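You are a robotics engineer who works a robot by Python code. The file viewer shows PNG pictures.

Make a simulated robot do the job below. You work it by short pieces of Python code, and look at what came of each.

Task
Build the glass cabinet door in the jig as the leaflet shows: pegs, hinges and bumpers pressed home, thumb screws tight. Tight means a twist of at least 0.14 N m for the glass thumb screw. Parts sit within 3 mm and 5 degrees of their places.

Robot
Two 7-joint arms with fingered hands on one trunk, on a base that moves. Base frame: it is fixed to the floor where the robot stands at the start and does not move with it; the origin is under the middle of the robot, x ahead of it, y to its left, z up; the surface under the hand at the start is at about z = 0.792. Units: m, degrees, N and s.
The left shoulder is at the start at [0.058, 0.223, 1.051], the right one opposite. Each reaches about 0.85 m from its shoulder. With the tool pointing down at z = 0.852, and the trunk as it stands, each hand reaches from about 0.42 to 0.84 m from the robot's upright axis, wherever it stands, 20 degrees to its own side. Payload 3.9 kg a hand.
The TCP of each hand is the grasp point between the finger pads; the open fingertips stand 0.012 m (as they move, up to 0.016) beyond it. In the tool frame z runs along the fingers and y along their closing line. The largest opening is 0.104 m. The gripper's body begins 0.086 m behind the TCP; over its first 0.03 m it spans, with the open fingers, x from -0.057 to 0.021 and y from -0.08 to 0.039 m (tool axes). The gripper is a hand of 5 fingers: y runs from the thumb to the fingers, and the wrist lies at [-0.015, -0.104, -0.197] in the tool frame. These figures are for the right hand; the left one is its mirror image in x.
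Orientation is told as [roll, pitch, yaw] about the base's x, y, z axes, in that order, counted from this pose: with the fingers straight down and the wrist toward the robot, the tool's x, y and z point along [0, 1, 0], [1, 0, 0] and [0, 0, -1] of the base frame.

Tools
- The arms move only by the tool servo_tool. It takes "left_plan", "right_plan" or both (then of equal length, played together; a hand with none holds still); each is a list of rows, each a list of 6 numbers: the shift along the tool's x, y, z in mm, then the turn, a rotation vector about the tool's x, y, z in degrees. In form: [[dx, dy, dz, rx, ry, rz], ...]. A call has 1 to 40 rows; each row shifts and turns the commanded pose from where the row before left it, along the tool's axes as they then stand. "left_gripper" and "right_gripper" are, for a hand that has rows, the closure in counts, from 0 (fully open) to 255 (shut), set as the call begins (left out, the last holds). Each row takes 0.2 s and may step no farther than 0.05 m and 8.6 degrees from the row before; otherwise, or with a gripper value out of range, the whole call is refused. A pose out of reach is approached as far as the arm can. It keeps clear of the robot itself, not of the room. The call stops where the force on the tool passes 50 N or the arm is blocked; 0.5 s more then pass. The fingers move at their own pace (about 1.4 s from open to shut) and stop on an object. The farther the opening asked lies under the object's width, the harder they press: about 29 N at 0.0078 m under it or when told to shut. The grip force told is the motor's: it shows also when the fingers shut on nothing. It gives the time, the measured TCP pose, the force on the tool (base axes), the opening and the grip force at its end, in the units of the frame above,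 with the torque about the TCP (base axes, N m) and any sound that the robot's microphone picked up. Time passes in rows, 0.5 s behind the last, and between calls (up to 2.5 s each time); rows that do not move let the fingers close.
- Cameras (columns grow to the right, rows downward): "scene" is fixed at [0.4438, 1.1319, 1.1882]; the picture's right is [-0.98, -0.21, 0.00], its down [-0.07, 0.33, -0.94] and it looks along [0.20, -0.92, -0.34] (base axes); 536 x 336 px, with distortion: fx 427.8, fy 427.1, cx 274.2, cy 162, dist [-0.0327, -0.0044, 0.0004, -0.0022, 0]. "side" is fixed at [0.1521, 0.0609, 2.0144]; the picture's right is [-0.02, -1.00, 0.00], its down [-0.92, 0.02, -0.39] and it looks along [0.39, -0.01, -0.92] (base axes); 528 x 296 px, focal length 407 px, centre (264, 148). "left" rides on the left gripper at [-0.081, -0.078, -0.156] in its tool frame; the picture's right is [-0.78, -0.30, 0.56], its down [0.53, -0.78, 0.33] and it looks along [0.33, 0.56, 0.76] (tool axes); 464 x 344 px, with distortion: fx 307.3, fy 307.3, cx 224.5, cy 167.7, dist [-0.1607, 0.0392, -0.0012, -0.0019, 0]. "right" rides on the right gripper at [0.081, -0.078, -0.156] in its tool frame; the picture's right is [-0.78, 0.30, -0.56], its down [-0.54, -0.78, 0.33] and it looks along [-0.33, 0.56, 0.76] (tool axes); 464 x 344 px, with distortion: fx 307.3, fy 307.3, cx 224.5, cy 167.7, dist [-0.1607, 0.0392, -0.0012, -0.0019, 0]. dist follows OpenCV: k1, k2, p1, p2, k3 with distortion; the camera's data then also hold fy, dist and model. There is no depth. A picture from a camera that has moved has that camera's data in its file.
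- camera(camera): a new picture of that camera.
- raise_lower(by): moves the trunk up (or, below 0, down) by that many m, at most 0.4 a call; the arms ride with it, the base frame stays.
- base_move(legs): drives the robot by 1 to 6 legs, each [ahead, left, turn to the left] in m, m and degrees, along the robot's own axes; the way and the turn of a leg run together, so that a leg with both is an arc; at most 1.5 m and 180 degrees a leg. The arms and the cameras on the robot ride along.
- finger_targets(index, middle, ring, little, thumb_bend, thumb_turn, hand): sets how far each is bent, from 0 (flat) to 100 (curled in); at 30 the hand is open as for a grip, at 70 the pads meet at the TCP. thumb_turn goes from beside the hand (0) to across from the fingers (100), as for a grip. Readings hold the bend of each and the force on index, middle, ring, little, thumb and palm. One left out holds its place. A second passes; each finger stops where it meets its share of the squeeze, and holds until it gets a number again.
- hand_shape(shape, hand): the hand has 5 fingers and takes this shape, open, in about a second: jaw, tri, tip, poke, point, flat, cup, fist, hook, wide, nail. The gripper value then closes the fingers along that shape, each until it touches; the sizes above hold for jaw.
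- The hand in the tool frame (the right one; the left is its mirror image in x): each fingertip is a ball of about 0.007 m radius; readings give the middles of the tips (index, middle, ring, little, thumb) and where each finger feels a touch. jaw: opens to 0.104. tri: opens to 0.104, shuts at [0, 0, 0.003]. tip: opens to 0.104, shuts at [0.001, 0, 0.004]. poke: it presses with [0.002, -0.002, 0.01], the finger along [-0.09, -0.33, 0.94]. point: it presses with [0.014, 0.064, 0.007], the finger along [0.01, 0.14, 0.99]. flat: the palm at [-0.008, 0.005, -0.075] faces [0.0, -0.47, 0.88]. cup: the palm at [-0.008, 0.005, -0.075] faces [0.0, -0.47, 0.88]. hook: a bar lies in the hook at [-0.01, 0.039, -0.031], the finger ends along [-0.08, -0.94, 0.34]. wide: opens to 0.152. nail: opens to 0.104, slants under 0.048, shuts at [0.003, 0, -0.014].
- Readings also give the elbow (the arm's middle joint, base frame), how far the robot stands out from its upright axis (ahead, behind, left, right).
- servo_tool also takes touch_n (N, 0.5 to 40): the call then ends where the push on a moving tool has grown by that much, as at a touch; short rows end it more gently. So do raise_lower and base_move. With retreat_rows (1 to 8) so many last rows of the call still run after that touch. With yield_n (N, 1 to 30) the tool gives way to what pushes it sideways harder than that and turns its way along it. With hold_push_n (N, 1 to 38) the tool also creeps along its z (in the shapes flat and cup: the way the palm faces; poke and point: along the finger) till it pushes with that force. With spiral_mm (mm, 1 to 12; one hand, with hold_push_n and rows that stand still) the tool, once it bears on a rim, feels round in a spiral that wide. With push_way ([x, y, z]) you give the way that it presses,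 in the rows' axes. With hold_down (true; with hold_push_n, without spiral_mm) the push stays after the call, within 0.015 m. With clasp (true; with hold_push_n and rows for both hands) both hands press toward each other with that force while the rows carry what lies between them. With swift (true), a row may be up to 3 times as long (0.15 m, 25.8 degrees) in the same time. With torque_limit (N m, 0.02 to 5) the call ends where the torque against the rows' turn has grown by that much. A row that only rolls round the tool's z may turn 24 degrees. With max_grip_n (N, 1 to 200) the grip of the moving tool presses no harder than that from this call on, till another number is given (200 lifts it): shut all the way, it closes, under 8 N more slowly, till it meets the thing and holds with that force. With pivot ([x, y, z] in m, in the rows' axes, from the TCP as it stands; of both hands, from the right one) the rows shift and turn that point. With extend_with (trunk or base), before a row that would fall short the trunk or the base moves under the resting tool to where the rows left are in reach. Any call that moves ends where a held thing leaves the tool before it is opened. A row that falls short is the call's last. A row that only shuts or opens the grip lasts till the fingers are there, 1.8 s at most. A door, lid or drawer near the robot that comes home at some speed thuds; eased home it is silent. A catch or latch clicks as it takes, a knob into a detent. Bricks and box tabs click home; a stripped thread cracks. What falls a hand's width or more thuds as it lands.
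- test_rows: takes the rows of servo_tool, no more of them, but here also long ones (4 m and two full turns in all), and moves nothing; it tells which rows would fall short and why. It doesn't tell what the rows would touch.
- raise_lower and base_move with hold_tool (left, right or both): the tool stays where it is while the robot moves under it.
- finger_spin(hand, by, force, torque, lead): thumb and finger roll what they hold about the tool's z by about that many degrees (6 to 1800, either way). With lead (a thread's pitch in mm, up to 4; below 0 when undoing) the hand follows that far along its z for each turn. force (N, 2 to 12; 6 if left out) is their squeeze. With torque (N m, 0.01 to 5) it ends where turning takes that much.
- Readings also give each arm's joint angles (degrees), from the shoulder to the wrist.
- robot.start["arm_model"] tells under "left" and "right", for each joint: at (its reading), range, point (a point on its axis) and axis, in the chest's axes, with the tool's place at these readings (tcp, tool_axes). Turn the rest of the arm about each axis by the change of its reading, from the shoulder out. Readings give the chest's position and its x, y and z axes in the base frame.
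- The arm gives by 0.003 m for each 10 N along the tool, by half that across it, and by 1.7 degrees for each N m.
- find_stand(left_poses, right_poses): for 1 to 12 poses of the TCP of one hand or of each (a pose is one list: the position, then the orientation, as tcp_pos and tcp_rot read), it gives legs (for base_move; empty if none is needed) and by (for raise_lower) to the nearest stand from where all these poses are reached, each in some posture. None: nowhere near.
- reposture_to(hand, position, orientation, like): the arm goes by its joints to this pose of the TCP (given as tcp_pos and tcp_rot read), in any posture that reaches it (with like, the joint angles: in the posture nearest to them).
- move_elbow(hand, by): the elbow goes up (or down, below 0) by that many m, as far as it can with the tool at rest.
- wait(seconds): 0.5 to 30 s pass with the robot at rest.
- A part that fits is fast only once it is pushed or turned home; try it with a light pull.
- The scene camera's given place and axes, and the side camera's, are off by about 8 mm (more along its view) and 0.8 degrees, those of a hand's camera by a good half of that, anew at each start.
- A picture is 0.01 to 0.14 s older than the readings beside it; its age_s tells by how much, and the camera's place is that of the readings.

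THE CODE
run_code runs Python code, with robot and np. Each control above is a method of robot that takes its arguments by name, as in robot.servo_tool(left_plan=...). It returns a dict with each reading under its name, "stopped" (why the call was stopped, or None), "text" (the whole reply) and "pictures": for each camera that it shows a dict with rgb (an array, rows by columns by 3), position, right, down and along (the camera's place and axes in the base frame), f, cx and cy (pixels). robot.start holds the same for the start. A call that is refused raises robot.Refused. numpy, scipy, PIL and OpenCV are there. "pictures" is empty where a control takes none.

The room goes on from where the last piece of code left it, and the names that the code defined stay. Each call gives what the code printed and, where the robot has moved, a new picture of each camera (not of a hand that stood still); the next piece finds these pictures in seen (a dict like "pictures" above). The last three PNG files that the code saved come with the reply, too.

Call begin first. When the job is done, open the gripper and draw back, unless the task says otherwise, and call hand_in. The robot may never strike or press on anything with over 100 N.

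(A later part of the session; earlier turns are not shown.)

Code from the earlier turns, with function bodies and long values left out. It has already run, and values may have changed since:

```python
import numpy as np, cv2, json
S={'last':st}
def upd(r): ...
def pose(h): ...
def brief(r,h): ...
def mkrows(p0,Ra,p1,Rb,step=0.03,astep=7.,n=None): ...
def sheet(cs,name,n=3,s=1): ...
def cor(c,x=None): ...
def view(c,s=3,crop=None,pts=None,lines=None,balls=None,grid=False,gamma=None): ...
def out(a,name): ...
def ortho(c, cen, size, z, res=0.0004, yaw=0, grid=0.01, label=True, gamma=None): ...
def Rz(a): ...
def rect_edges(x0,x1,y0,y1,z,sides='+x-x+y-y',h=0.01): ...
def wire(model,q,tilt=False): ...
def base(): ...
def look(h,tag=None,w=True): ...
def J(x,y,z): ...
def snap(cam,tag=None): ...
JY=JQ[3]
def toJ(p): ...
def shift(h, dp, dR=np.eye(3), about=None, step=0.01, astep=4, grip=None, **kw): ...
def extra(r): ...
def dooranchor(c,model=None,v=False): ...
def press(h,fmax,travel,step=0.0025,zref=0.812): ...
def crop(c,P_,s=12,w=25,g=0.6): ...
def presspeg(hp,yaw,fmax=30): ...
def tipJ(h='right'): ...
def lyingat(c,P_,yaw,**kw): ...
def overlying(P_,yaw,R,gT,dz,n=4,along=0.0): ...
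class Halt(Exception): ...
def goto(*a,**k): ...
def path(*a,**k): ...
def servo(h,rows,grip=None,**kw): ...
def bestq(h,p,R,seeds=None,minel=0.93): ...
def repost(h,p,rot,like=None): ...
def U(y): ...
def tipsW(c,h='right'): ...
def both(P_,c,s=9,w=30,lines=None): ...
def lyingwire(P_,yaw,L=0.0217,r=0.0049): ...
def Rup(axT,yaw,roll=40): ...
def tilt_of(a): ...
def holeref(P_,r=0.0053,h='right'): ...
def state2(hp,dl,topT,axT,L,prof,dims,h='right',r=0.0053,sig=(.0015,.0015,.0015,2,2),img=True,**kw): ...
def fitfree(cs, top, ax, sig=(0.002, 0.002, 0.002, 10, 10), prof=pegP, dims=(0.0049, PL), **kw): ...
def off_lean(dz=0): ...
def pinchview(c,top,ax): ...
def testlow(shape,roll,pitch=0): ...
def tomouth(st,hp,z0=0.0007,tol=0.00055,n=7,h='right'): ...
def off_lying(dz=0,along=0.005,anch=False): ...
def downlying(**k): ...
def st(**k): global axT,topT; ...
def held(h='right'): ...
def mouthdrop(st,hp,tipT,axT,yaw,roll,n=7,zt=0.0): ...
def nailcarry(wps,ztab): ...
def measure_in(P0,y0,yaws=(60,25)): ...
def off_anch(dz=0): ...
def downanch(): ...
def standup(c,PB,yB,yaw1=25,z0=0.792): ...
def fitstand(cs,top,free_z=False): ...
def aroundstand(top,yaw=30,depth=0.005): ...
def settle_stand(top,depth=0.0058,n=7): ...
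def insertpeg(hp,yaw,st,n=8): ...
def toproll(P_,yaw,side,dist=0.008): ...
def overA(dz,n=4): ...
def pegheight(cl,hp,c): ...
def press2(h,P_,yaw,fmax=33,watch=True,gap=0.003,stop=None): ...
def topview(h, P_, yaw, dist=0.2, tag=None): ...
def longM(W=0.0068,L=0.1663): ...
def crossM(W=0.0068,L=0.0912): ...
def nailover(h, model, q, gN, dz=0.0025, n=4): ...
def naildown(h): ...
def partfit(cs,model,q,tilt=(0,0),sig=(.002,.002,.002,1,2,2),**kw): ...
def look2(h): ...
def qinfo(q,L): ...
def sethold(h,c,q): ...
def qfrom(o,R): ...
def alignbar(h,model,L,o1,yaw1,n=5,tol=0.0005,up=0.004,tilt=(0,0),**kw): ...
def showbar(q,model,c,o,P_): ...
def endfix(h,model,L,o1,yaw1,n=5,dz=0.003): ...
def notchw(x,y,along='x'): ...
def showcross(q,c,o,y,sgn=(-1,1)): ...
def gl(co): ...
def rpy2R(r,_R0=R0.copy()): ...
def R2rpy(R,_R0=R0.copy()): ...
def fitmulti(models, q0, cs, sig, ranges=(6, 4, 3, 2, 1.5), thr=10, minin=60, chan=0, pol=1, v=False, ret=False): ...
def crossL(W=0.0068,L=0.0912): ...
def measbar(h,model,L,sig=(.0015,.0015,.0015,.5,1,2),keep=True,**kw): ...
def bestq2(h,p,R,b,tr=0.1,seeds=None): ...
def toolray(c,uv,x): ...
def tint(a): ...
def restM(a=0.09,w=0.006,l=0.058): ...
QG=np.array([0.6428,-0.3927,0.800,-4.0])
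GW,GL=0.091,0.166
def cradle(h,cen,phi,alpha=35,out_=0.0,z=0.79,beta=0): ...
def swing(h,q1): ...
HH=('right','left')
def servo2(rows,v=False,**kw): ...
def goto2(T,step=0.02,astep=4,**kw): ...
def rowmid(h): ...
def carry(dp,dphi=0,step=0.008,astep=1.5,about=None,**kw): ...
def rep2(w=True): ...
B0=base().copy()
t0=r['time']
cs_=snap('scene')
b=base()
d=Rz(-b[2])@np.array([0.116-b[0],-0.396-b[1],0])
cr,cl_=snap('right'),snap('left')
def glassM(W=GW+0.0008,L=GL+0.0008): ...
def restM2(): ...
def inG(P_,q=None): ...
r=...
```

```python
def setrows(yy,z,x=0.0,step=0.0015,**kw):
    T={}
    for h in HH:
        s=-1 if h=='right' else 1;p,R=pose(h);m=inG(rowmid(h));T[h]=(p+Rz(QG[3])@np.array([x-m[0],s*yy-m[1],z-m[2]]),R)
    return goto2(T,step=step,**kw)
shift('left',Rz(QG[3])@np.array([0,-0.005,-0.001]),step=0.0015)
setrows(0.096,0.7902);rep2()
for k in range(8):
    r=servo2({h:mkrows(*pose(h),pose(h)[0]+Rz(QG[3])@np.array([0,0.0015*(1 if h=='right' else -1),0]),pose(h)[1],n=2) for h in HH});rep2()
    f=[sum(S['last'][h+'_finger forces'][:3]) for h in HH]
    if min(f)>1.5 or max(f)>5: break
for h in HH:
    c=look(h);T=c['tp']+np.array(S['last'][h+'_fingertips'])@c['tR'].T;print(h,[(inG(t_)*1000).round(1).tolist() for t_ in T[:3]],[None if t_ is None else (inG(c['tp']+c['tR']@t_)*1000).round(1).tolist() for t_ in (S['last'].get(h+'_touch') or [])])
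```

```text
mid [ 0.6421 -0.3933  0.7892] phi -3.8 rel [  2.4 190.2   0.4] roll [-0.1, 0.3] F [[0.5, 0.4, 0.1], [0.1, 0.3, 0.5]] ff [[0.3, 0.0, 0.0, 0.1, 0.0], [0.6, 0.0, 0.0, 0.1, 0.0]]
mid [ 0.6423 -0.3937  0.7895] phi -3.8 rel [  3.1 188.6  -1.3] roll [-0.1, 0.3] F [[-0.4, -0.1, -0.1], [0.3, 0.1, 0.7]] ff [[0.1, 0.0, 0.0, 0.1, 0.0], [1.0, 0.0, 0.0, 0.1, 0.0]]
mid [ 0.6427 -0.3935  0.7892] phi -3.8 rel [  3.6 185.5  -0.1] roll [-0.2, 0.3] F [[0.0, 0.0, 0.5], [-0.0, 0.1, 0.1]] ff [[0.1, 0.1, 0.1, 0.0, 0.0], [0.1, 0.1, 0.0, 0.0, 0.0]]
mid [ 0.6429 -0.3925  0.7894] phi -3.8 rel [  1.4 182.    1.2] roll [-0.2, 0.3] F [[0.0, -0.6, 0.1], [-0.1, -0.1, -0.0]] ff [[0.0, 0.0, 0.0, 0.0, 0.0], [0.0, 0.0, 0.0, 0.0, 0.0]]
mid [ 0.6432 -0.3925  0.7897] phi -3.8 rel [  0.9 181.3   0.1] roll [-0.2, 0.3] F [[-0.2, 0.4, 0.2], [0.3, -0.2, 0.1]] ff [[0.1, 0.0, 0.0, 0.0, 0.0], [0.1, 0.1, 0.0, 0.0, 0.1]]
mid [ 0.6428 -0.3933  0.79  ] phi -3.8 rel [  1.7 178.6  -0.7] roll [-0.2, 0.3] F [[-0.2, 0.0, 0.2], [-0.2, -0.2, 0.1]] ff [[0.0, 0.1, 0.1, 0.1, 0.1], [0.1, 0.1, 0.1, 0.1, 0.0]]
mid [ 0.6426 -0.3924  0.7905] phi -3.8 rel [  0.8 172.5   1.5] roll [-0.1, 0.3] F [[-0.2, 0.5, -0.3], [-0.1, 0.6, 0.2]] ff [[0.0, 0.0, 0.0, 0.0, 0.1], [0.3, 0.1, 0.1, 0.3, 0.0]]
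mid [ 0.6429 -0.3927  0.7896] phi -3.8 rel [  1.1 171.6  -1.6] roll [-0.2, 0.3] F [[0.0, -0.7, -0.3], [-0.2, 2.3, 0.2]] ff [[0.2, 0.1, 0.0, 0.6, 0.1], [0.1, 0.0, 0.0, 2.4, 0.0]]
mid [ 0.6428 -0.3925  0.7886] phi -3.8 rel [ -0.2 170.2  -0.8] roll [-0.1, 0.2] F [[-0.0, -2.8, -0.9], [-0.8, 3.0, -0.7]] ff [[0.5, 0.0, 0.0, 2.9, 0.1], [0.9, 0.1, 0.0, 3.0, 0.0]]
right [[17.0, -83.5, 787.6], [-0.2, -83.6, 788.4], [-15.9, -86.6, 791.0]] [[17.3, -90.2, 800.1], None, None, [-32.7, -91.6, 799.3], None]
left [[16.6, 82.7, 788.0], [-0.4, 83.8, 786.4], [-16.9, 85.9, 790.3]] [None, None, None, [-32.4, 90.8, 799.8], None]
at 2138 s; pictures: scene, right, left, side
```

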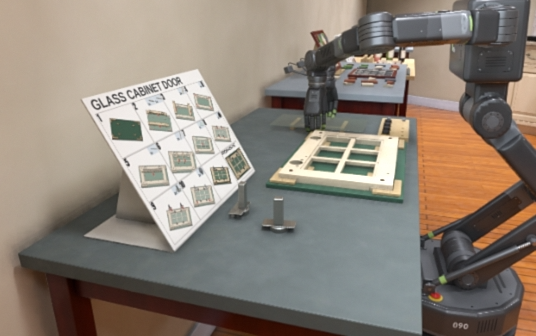

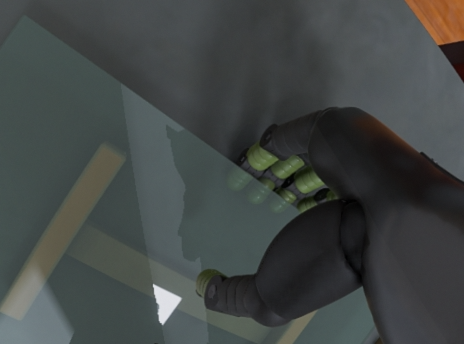

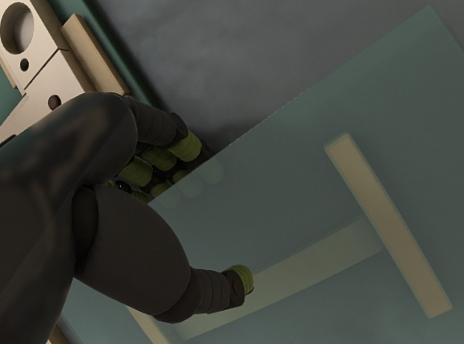

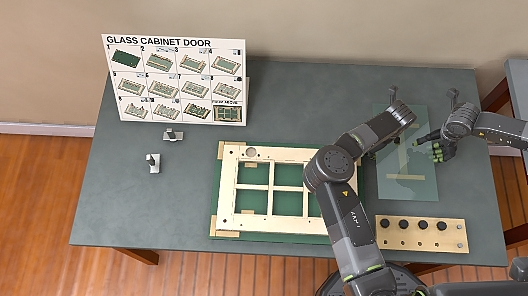

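```python
def touches(q=None):
    for h in HH:
        p,R=pose(h);print('  ',h,[None if t_ is None else (inG(p+R@np.array(t_),q)*1000).round(1).tolist() for t_ in (S['last'].get(h+'_touch') or [])])
def measG(q0,sig=(.003,.003,.002,1,1,3),door=False,show=True,ranges=(8,6,4,3,2)):
    cs=[look('right'),snap('left')]
    if door:
        for c in cs: dooranchor(c)
    q=fitmulti([glassM]*2,q0,cs,sig,ranges=ranges,thr=8,minin=-999,chan=tint,v=True)
    if show: sheet([view(cor(c),2,lines=wire(glassM,q,True),gamma=0.7) for c in cs],'a.png',2)
    return q,cs
qg,_=measG([QG[0],QG[1],0.802,-4,0,0],show=False)
for k in range(3):
    carry([0,0,0.002],step=0.0007);rep2();touches()
qg,cs=measG(np.r_[qg[:2],qg[2]+0.005,qg[3:]])
```

```text
fit [ 0.6466 -0.393   0.7978 -4.2151 -0.0262  2.2245] [48, 64] med 0.62
mid [ 0.6433 -0.3932  0.7899] phi -3.8 rel [  1.5 168.9  -1.4] roll [-0.3, 0.2] F [[0.0, -4.2, -1.6], [0.4, 4.1, -2.3]] ff [[0.7, 0.1, 0.1, 4.1, 0.1], [1.1, 0.1, 0.5, 3.2, 0.0]]
   right [[17.5, -90.6, 800.5], None, None, [-31.2, -90.8, 800.2], None]
   left [[18.9, 90.1, 799.4], None, [-16.3, 90.5, 799.3], [-31.0, 90.1, 801.1], None]
mid [ 0.6429 -0.3929  0.7928] phi -3.8 rel [  0.5 169.5  -1.1] roll [-0.2, 0.2] F [[-0.4, -4.1, -2.0], [-0.0, 4.8, -2.1]] ff [[1.7, 0.1, 0.0, 3.8, 0.0], [1.6, 0.0, 0.0, 3.3, 0.0]]
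   right [[18.1, -90.7, 802.1], None, None, [-33.3, -91.3, 803.0], None]
   left [[17.1, 90.5, 801.1], None, None, [-31.3, 90.8, 803.8], None]
mid [ 0.643  -0.3925  0.7948] phi -3.8 rel [ -0.4 172.3  -2.2] roll [-0.1, 0.3] F [[-0.0, -3.9, -2.4], [-0.1, 4.1, -2.3]] ff [[1.6, 0.1, 0.0, 3.1, 0.1], [1.6, 0.1, 0.1, 3.3, 0.0]]
   right [[18.2, -90.9, 804.6], None, None, [-31.6, -92.2, 805.9], None]
   left [[17.1, 91.9, 803.5], None, None, [-32.7, 92.8, 804.7], None]
fit [ 0.6507 -0.3935  0.8006 -3.654   0.065   4.8861] [53, 60] med 0.31
at 2144 s; pictures: scene, right, left, side, a.png
```

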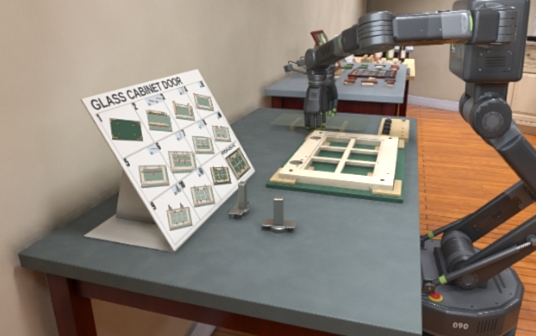

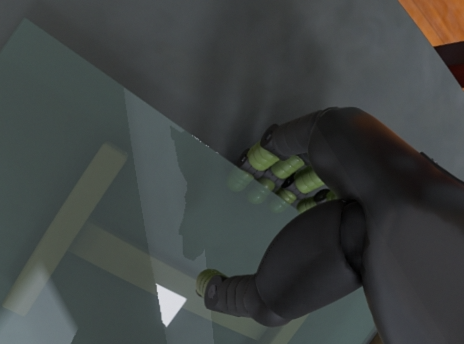

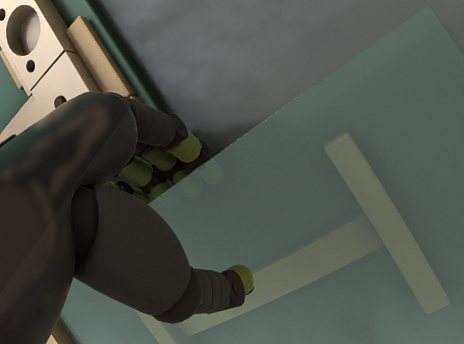

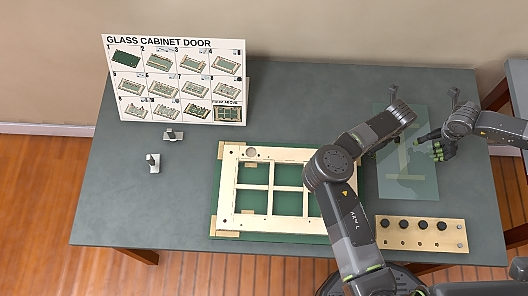

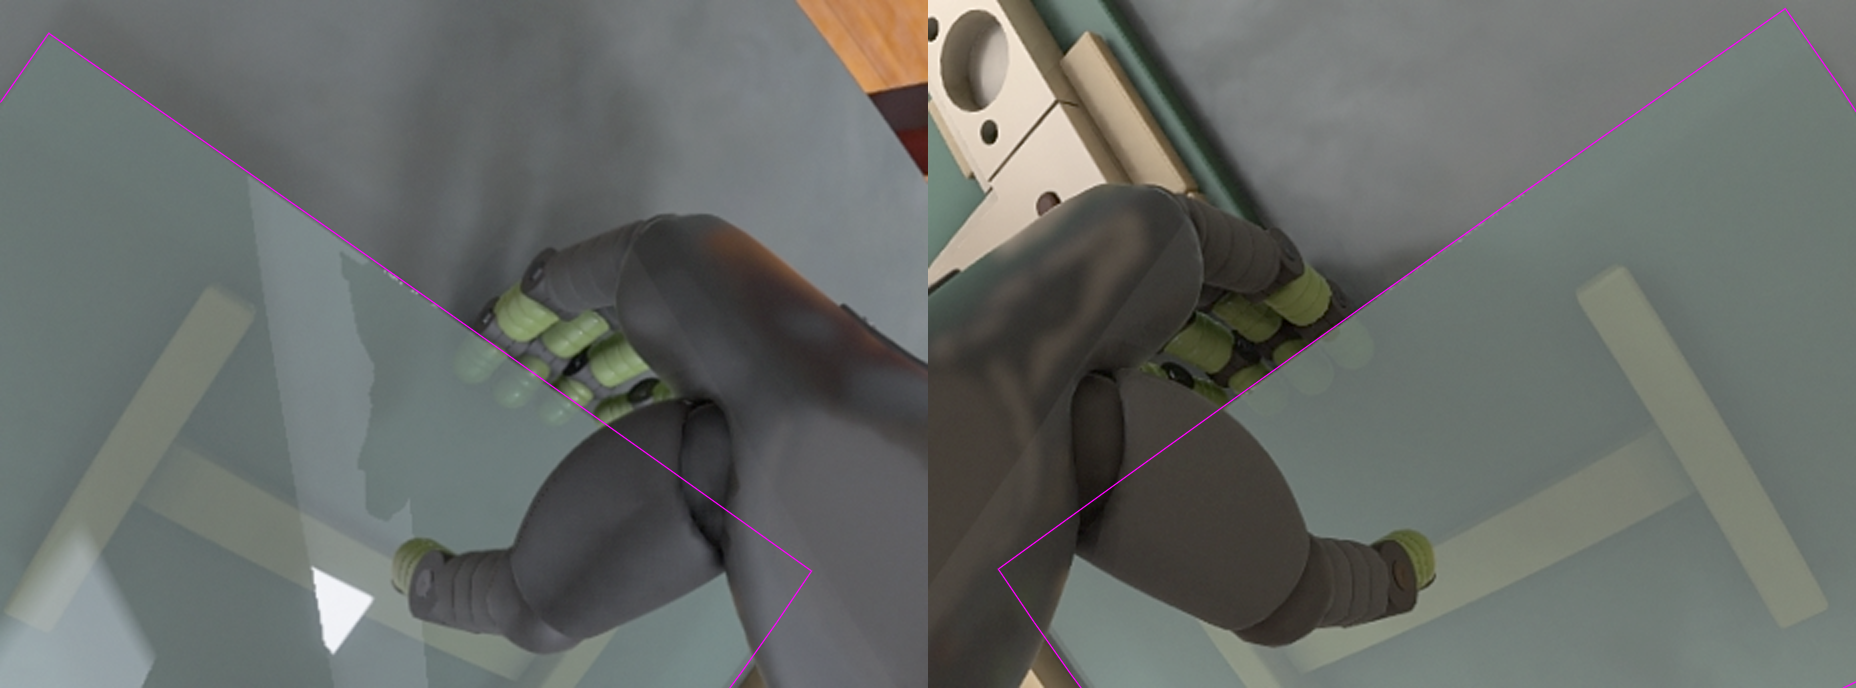

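```python
def squeeze(d):
    a,b_=rowmid('right'),rowmid('left');u=(b_-a)*[1,1,0];u/=np.linalg.norm(u)
    return servo2({h:mkrows(*pose(h),pose(h)[0]+u*d/2*(1 if h=='right' else -1),pose(h)[1],n=2) for h in HH})
squeeze(0.003);rep2()
carry([0,0,0.02],step=0.002);rep2();touches()
mid=(rowmid('left')+rowmid('right'))/2
qg,cs=measG([QG[0],QG[1],mid[2]+0.012,-3.8,0,0],sig=(.0005,.001,.001,1,1,3))
cs_=snap('scene');out(view(cs_,10,(255,100,385,150),gamma=0.8,lines=wire(glassM,np.r_[qg[:4]])),'b.png')
```

```text
mid [ 0.6428 -0.3932  0.7941] phi -3.8 rel [ -0.1 169.6  -0.3] roll [0.0, 0.3] F [[-0.2, -5.3, -1.7], [-0.1, 5.4, -2.3]] ff [[1.8, 0.0, 0.3, 3.6, 0.1], [2.2, 0.1, 0.3, 3.8, 0.0]]
mid [ 0.6437 -0.392   0.813 ] phi -3.7 rel [  3.6 170.4   0.6] roll [-0.1, 0.4] F [[0.2, -6.5, -1.8], [-0.3, 6.2, -1.7]] ff [[1.8, 0.0, 0.4, 4.6, 0.0], [1.4, 0.0, 0.5, 5.3, 0.0]]
   right [[16.4, -89.6, 822.1], None, None, [-32.8, -90.4, 823.4], None]
   left [[20.5, 92.2, 823.2], None, [-14.6, 92.3, 822.5], [-30.2, 92.3, 823.8], None]
fit [ 0.6427 -0.3933  0.8244 -4.4334  0.2283  0.4915] [27, 62] med 0.34
at 2149 s; pictures: scene, right, left, side, a.png, b.png
```

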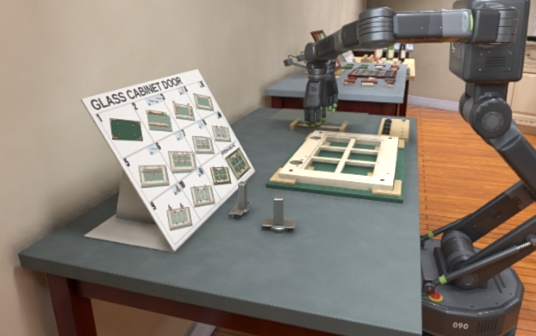

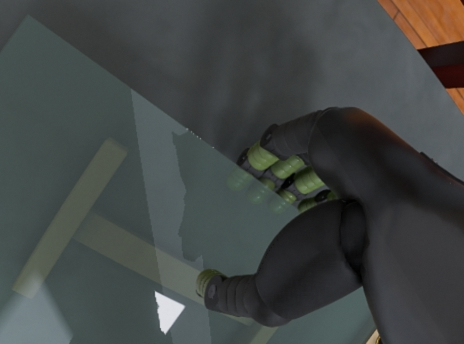

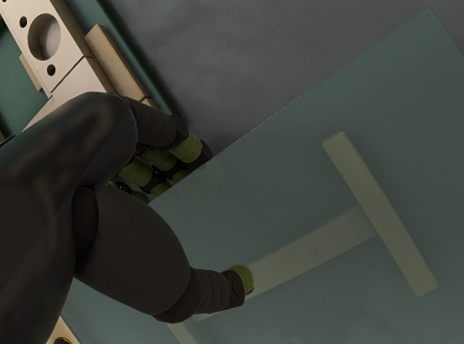

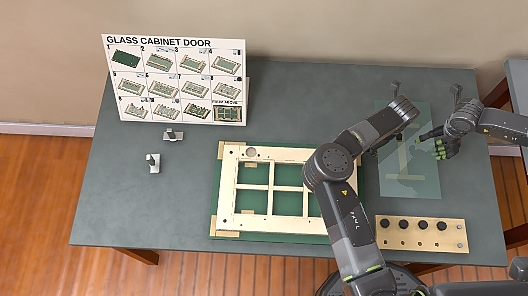

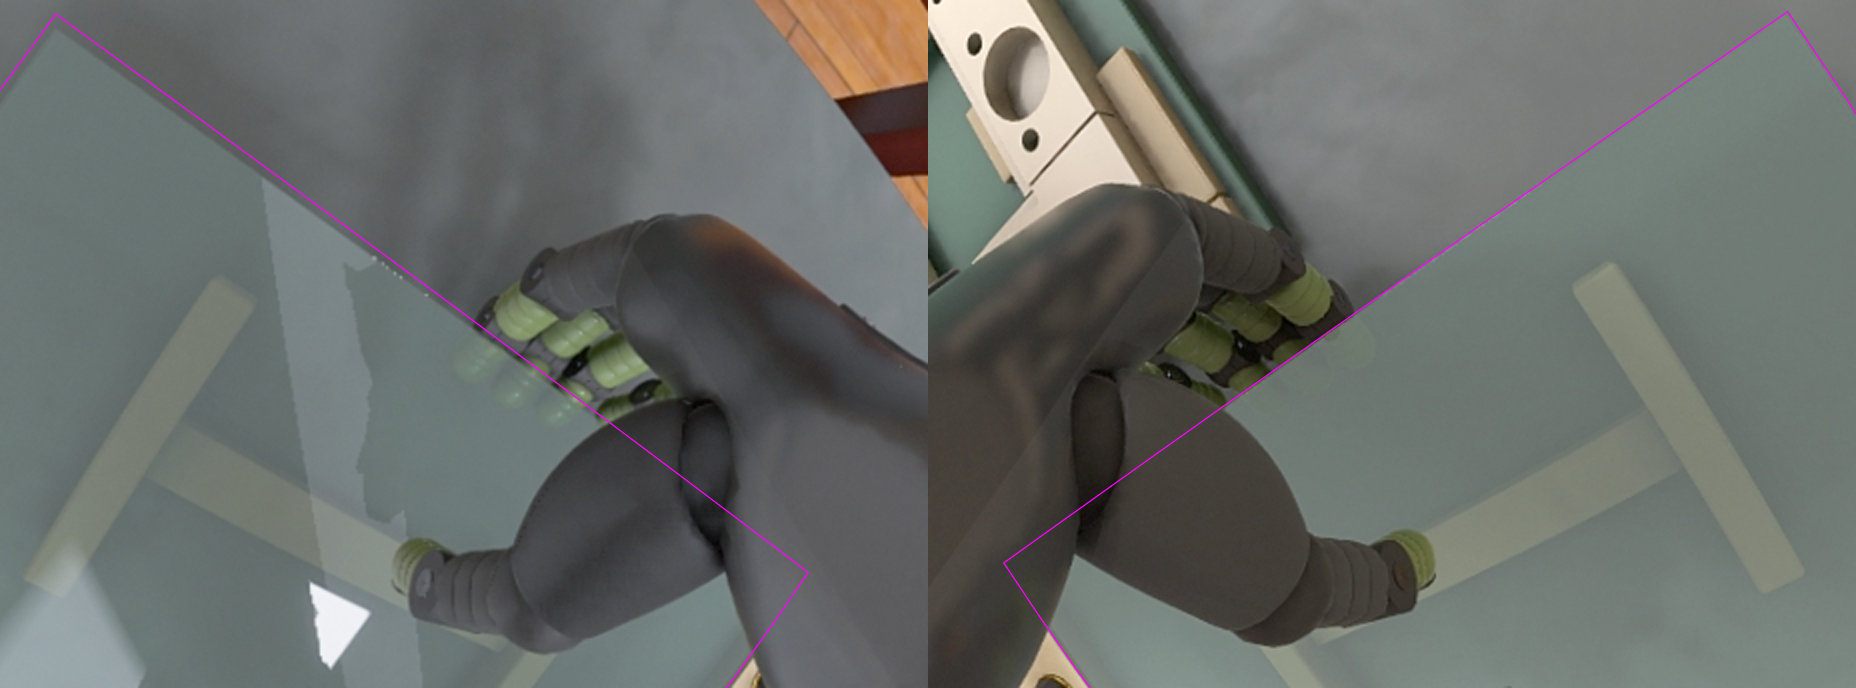

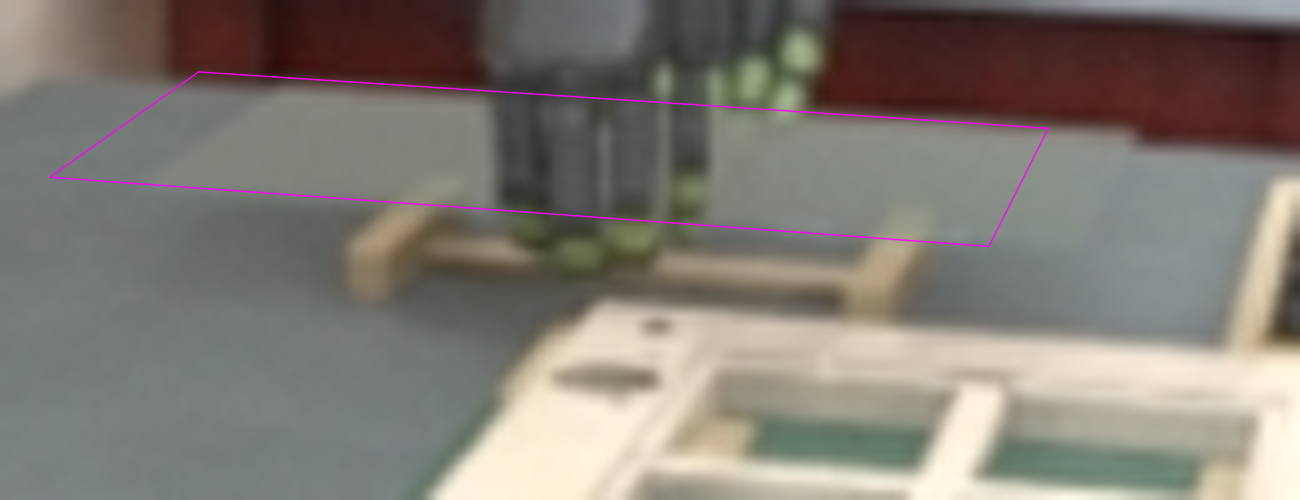

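```python
def keep2(lo=4.0,hi=9.0):
    for i in range(3):
        dl=rep2();r=S['last'];u=(rowmid('left')-rowmid('right'))*[1,1,0];u/=np.linalg.norm(u)
        f=(np.array(r['left_mean force'])-np.array(r['right_mean force']))@u/2;w=-(r['left_mean force'][2]+r['right_mean force'][2])
        if w<2.5: raise Halt('load lost')
        if f<lo: squeeze(0.002)
        elif f>hi: squeeze(-0.002)
        else: return
carry([0,0,0.024],step=0.003);keep2()
carry([-0.04,0,0],step=0.005);keep2()
for k in range(4): carry([0,0,0],13,astep=1.2);keep2()
```

```text
mid [ 0.6428 -0.3917  0.8371] phi -3.7 rel [  2.1 168.7  -1.1] roll [-0.1, 0.4] F [[0.5, -6.6, -2.4], [-0.5, 6.4, -1.8]] ff [[2.0, 0.1, 0.4, 4.7, 0.1], [1.5, 0.0, 0.4, 5.5, 0.0]]
mid [ 0.6041 -0.3923  0.8367] phi -3.8 rel [ -0.7 170.8   0.3] roll [-0.2, 0.4] F [[0.2, -6.8, -2.7], [-0.3, 6.7, -2.0]] ff [[1.7, 0.0, 0.2, 5.3, 0.0], [1.6, 0.0, 0.3, 5.8, 0.0]]
mid [ 0.6035 -0.3927  0.8386] phi 9.0 rel [ -1.6 171.4  -2.2] roll [-0.1, 0.3] F [[-0.1, -5.7, -2.3], [-0.1, 5.2, -2.2]] ff [[1.3, 0.0, 0.3, 5.3, 0.0], [1.4, 0.1, 0.1, 5.0, 0.0]]
mid [ 0.6027 -0.3934  0.8393] phi 21.9 rel [ -0.7 168.2  -0.5] roll [-0.2, 0.2] F [[-0.3, -6.8, -2.4], [0.5, 6.8, -2.5]] ff [[1.0, 0.0, 0.3, 6.2, 0.0], [2.0, 0.0, 0.4, 5.2, 0.0]]
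mid [ 0.6029 -0.3937  0.839 ] phi 35.2 rel [ -3.9 172.5  -2.6] roll [0.2, 0.6] F [[-0.4, -6.8, -1.9], [-0.1, 6.1, -2.3]] ff [[1.2, 0.0, 0.3, 5.8, 0.0], [2.1, 0.0, 0.6, 4.4, 0.0]]
mid [ 0.6036 -0.3924  0.8383] phi 47.9 rel [ -3.5 171.5  -2.5] roll [0.4, 0.5] F [[-0.5, -5.4, -2.8], [0.3, 5.3, -2.1]] ff [[1.3, 0.0, 0.5, 5.3, 0.0], [2.5, 0.0, 0.5, 3.4, 0.1]]
at 2167 s; pictures: scene, right, left, side
```

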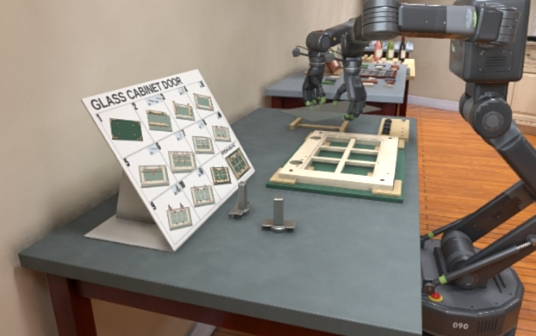

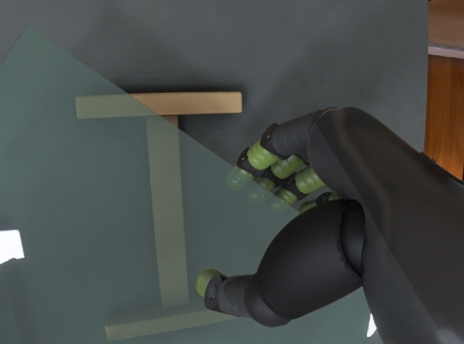

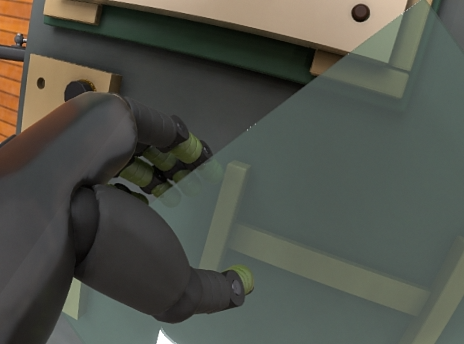

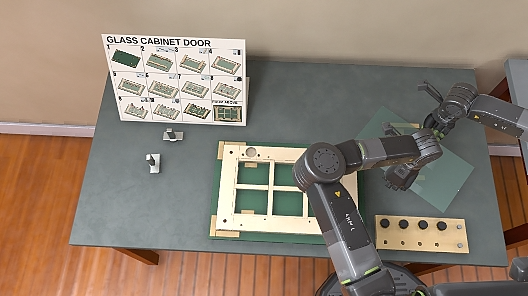

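```python
b=base();mid=(rowmid('left')+rowmid('right'))/2;v_=Rz(38.0)@np.array([mid[0]-b[0],mid[1]-b[1],0]);tb=J(-0.065,0,0)[:2]-v_[:2];print(tb)
d=Rz(-b[2])@np.array([tb[0]-b[0],tb[1]-b[1],0]);hd=b[2]+38.0
r=upd(robot.base_move(legs=[[float(d[0]),float(d[1]),0.]],touch_n=15));print(base(),r['stopped'],extra(r));keep2()
r=upd(robot.base_move(legs=[[0.,0.,float(hd-base()[2])]],touch_n=15));print(base(),r['stopped'],extra(r));keep2()
mid=(rowmid('left')+rowmid('right'))/2
qg,cs=measG([mid[0],mid[1],mid[2]+0.011,86,0,0],sig=(.002,.002,.001,1,1,1),door=True);print((toJ(qg[:3])*1000).round(1),qg[3]-JY-90)
```

```text
[ 0.0668 -0.3047]
[ 0.0653 -0.3108  0.7   ] None {}
mid [ 0.5499 -0.3132  0.8383] phi 48.0 rel [ -3.8 171.1  -3.2] roll [0.6, 0.5] F [[0.0, -5.0, -2.3], [-0.3, 5.2, -2.4]] ff [[1.0, 0.0, 1.4, 4.5, 0.0], [2.0, 0.1, 0.4, 3.9, 0.0]]
[ 0.066  -0.3116 39.1   ] None {}
mid [ 0.4495 -0.0145  0.8385] phi 85.9 rel [ -2.4 171.   -3.3] roll [0.5, 0.6] F [[-0.6, -5.3, -2.3], [0.0, 5.5, -2.2]] ff [[1.1, 0.1, 0.9, 5.0, 0.1], [2.0, 0.1, 0.9, 4.1, 0.0]]
fit [ 0.4473 -0.0166  0.8482 86.7351 -0.8708  0.5202] [29, 53] med 0.37
[-70.8  -3.9 848.2] 0.7561469242137235
at 2183 s; pictures: scene, right, left, side, a.png
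```

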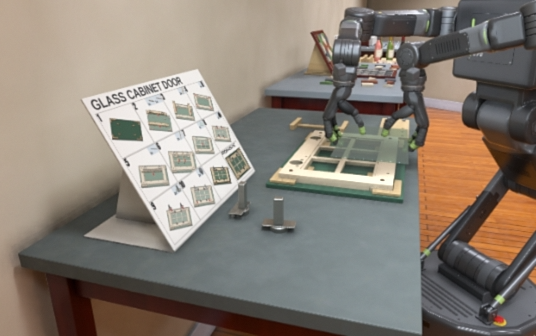

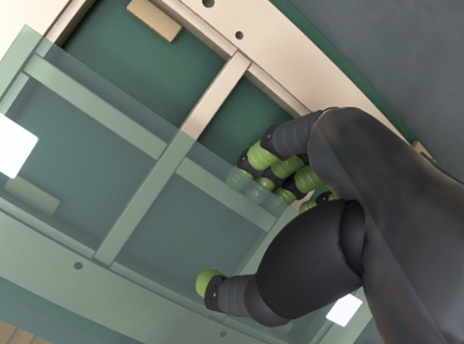

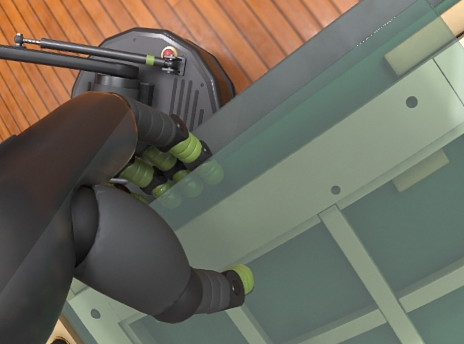

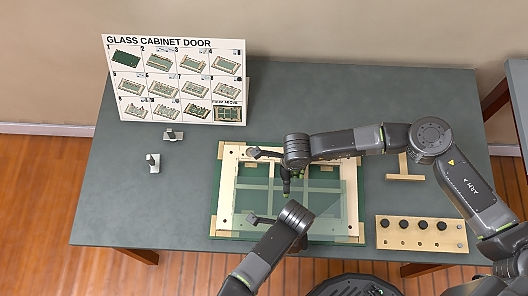

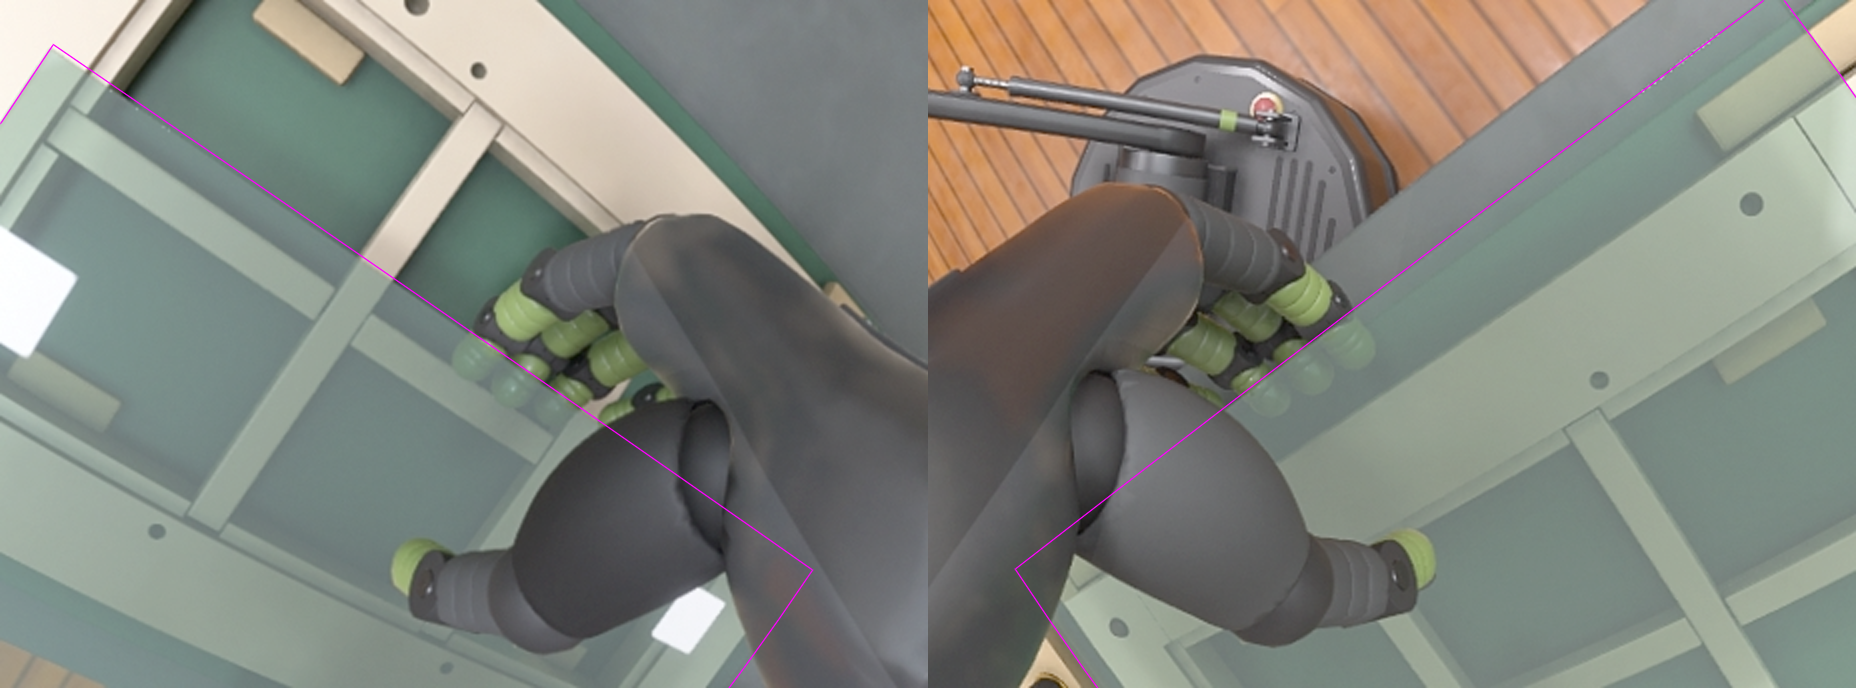

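```python
def tipsJ(cs):
    for h,c in zip(HH,cs):
        T=c['tp']+np.array(S['last'][h+'_fingertips'])@c['tR'].T;print('  ',h,[(toJ(t_)*1000).round(1).tolist() for t_ in T[:4]])
    return np.mean([toJ(c['tp']+c['tR']@np.array(S['last'][h+'_fingertips'])[:2].mean(0)) for h,c in zip(HH,cs)],0)
m=tipsJ(cs);print(m)
carry(Rz(JY)@np.array([-0.064-m[0],0.003,0]),-0.5,step=0.002);carry([0,0,-0.02],step=0.003);keep2()
mid=(rowmid('left')+rowmid('right'))/2
qg,cs=measG([mid[0],mid[1],mid[2]+0.010,86,0,0],sig=(.002,.002,.001,1,1,1),door=True,show=False);print((toJ(qg[:3])*1000).round(1),qg[3]-JY-90);m=tipsJ(cs)
out(view(cor(cs[0]),8,(0,0,130,110),lines=wire(glassM,qg,True)),'a.png')
out(ortho(snap('side'),J(-0.03,0,0)[:2],(0.34,0.46),0.826,res=0.0005,yaw=JY,grid=0),'b.png')
```

```text
right [[14.3, 16.8, 839.0], [14.3, -0.7, 839.0], [17.8, -16.2, 841.1], [24.9, -34.8, 850.5]]
   left [[-155.5, 10.4, 836.2], [-155.7, -6.5, 835.0], [-156.4, -22.5, 838.2], [-166.4, -39.9, 848.6]]
[-0.0707  0.005   0.8373]
mid [ 0.4561 -0.0121  0.8189] phi 85.6 rel [ -2.5 171.   -1.3] roll [-0.1, 0.6] F [[-0.0, -5.7, -2.2], [0.0, 5.5, -2.3]] ff [[1.1, 0.0, 0.8, 4.9, 0.0], [1.6, 0.0, 0.7, 4.4, 0.0]]
fit [ 0.4535 -0.0142  0.8282 86.1581 -0.3475 -0.037 ] [28, 44] med 0.27
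[-64.8  -1.  828.2] 0.17912605561198802
   right [[21.6, 18.0, 818.2], [21.4, 1.2, 818.6], [23.7, -14.3, 820.6], [31.9, -32.9, 830.4]]
   left [[-147.1, 14.8, 816.9], [-148.2, -2.4, 815.7], [-150.8, -18.1, 819.9], [-159.1, -35.2, 829.0]]
at 2187 s; pictures: scene, right, left, side, a.png, b.png
```

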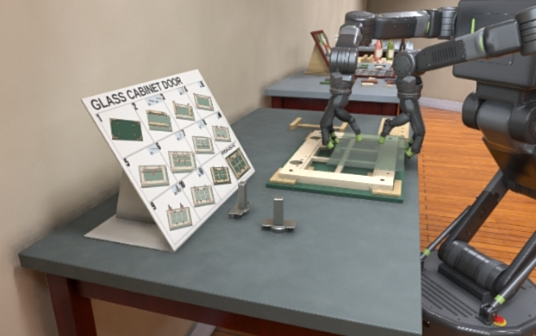

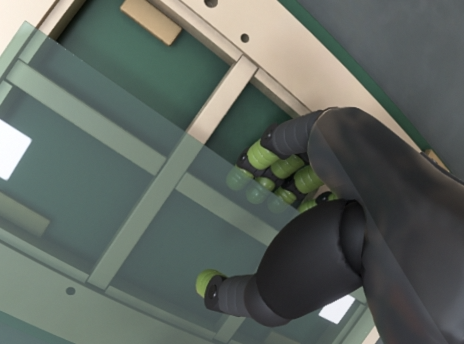

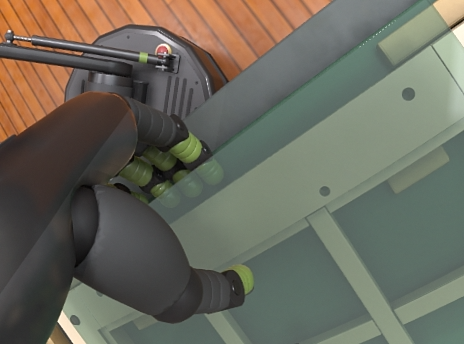

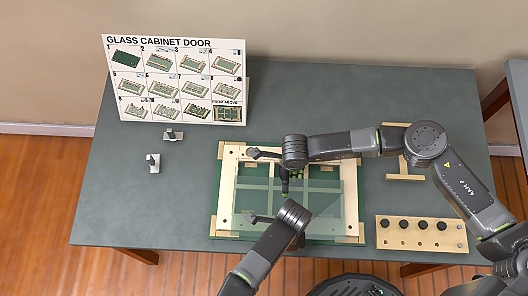

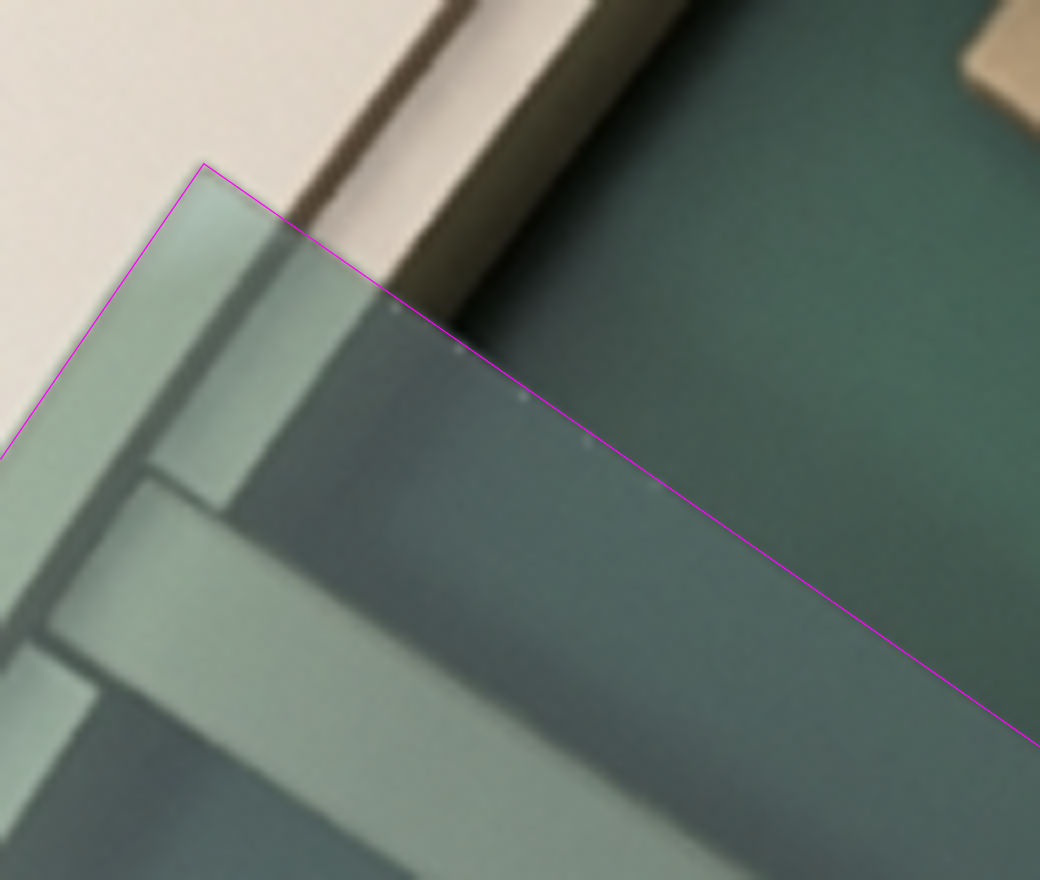

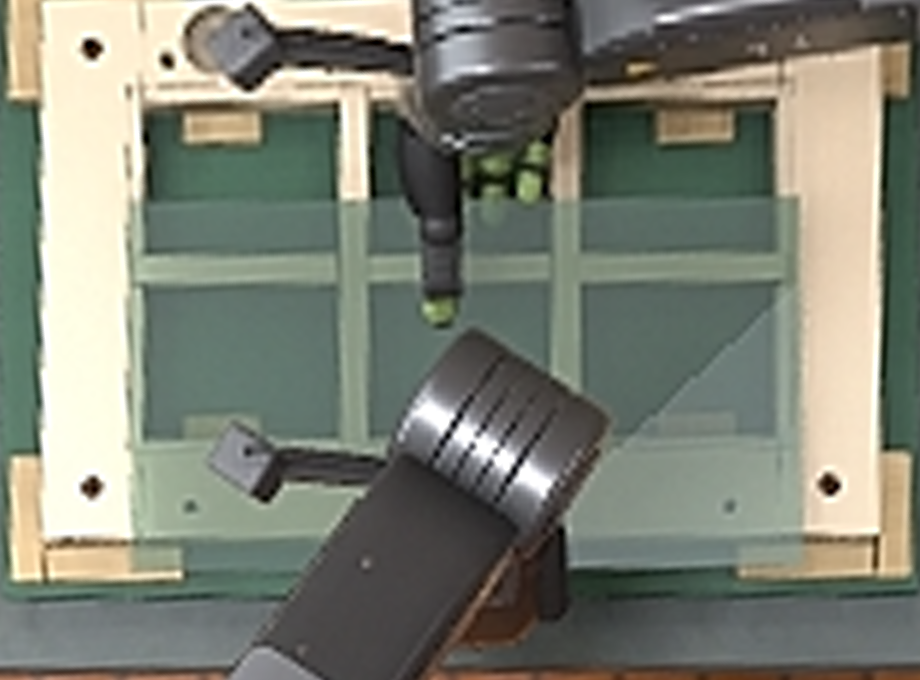

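```python
carry(Rz(JY)@np.array([-0.0005,0.0012,-0.010]),-0.15,step=0.0015);rep2()
mid=(rowmid('left')+rowmid('right'))/2
qg,cs=measG([mid[0],mid[1],mid[2]+0.010,86,0,0],sig=(.002,.002,.001,1,1,1),door=True,show=False);print((toJ(qg[:3])*1000).round(1),qg[3]-JY-90);m=tipsJ(cs)
out(view(cor(cs[0]),8,(0,0,130,110),lines=wire(glassM,qg,True)),'a.png')
out(ortho(snap('side'),J(-0.03,0,0)[:2],(0.34,0.46),0.815,res=0.0005,yaw=JY,grid=0),'b.png')
```

```text
mid [ 0.4552 -0.0109  0.8093] phi 85.3 rel [ -4.4 172.1  -4. ] roll [0.1, 0.5] F [[-0.0, -5.3, -2.0], [0.1, 5.6, -2.5]] ff [[0.6, 0.0, 1.3, 5.3, 0.1], [1.5, 0.1, 0.9, 4.6, 0.0]]
fit [ 0.4525 -0.0127  0.8181 86.3105 -1.5107 -0.0387] [29, 49] med 0.3
[-65.8   0.4 818.1] 0.33150742763996277
   right [[21.0, 19.5, 811.3], [20.3, 2.6, 811.2], [24.1, -13.7, 813.9], [30.6, -31.6, 822.8]]
   left [[-149.2, 16.2, 805.2], [-149.3, -1.4, 804.1], [-152.5, -18.6, 808.7], [-160.5, -35.0, 818.4]]
at 2190 s; pictures: scene, right, left, side, a.png, b.png
```

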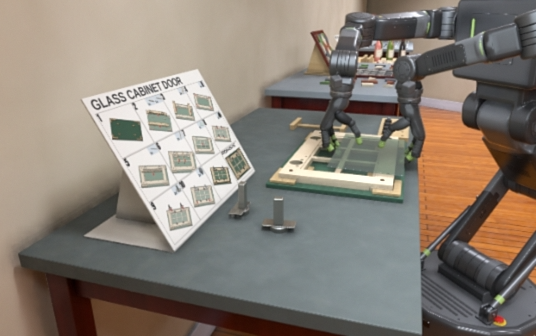

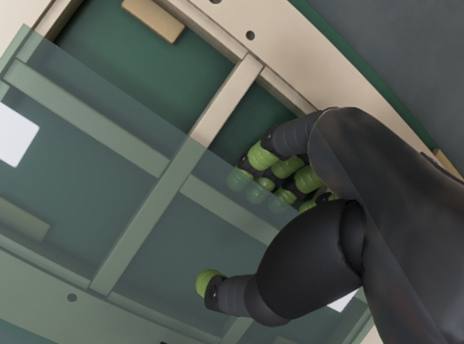

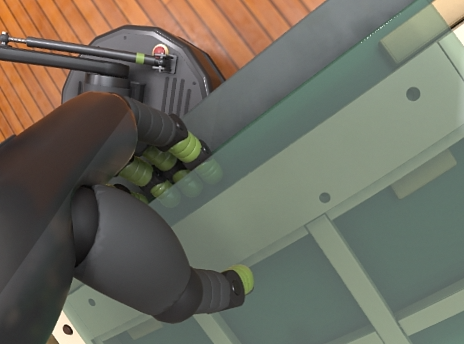

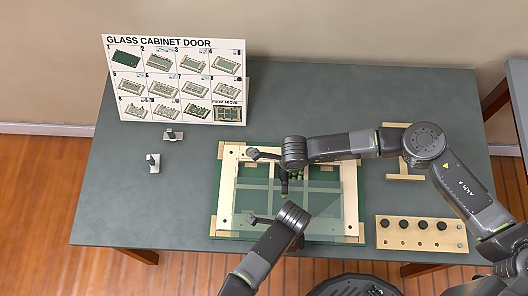

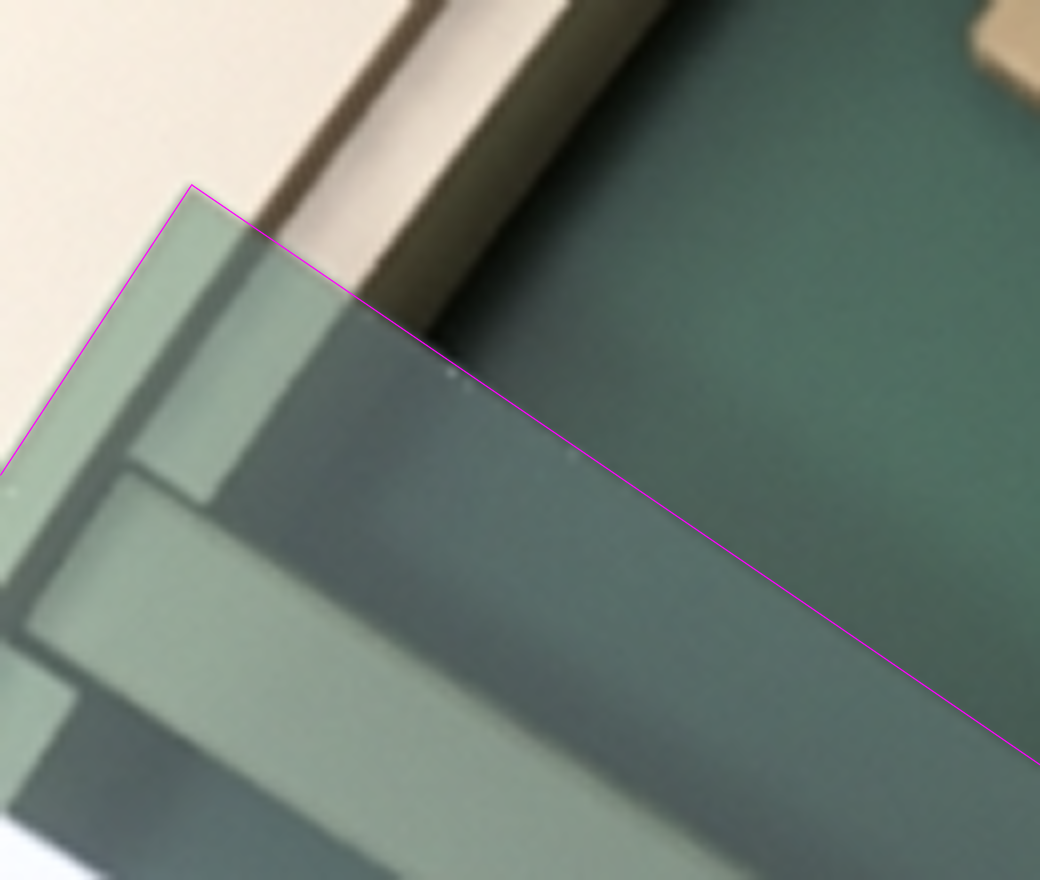

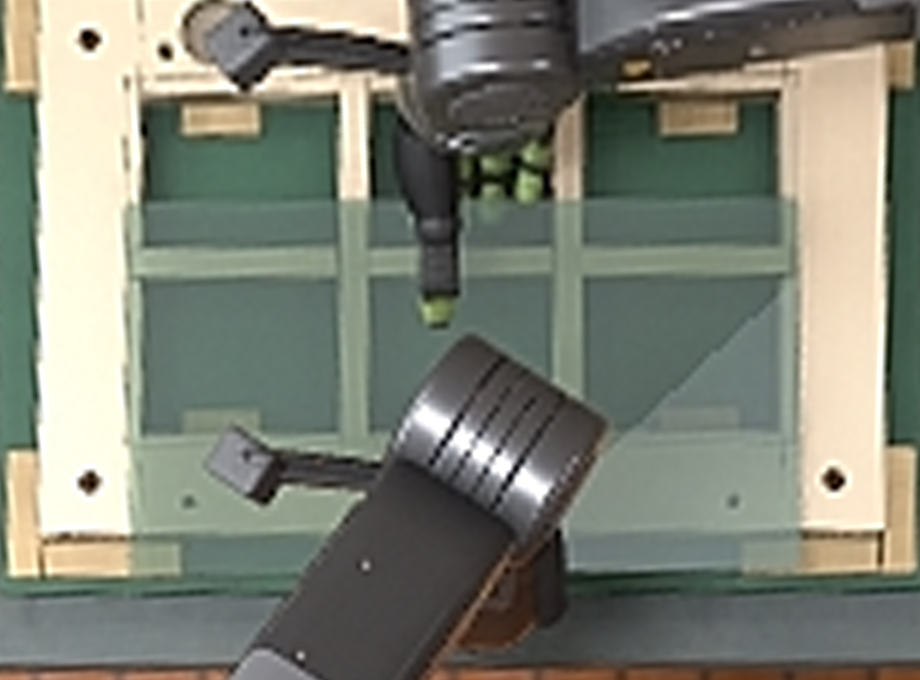

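```python
def dz2(dr,dl,step=0.001,dx=0,dy=0):
    e=Rz(JY)@np.array([dx,dy,0]);return goto2({'right':(pose('right')[0]+e+[0,0,dr],pose('right')[1]),'left':(pose('left')[0]+e+[0,0,dl],pose('left')[1])},step=step)
dz2(-0.008,-0.0005);rep2()
mid=(rowmid('left')+rowmid('right'))/2
qg,cs=measG([mid[0],mid[1],mid[2]+0.010,86,0,0],sig=(.002,.002,.001,1,2,1),door=True,show=False);print((toJ(qg[:3])*1000).round(1),qg[3]-JY-90);m=tipsJ(cs)
out(view(cor(cs[0]),8,(0,0,130,110),lines=wire(glassM,qg,True)),'a.png')
out(ortho(snap('side'),J(-0.03,0,0)[:2],(0.34,0.46),0.813,res=0.0005,yaw=JY,grid=0),'b.png')
```

```text
mid [ 0.4546 -0.0113  0.8044] phi 85.3 rel [ -2.5 172.5   4.8] roll [0.0, 0.5] F [[0.2, -7.0, -2.4], [0.3, 6.3, -1.6]] ff [[1.6, 0.0, 1.1, 5.0, 0.0], [1.6, 0.0, 0.6, 5.3, 0.0]]
fit [ 0.4522 -0.0139  0.8145 86.1945  1.3262  0.4087] [29, 52] med 0.29
[-66.   -0.8 814.5] 0.2154768232382196
   right [[20.2, 18.9, 801.0], [19.9, 2.0, 801.8], [22.9, -15.0, 804.9], [30.2, -32.2, 813.5]]
   left [[-148.9, 16.1, 805.0], [-149.9, -1.5, 804.2], [-153.1, -18.7, 808.8], [-161.1, -35.0, 818.5]]
at 2193 s; pictures: scene, right, side, a.png, b.png
```

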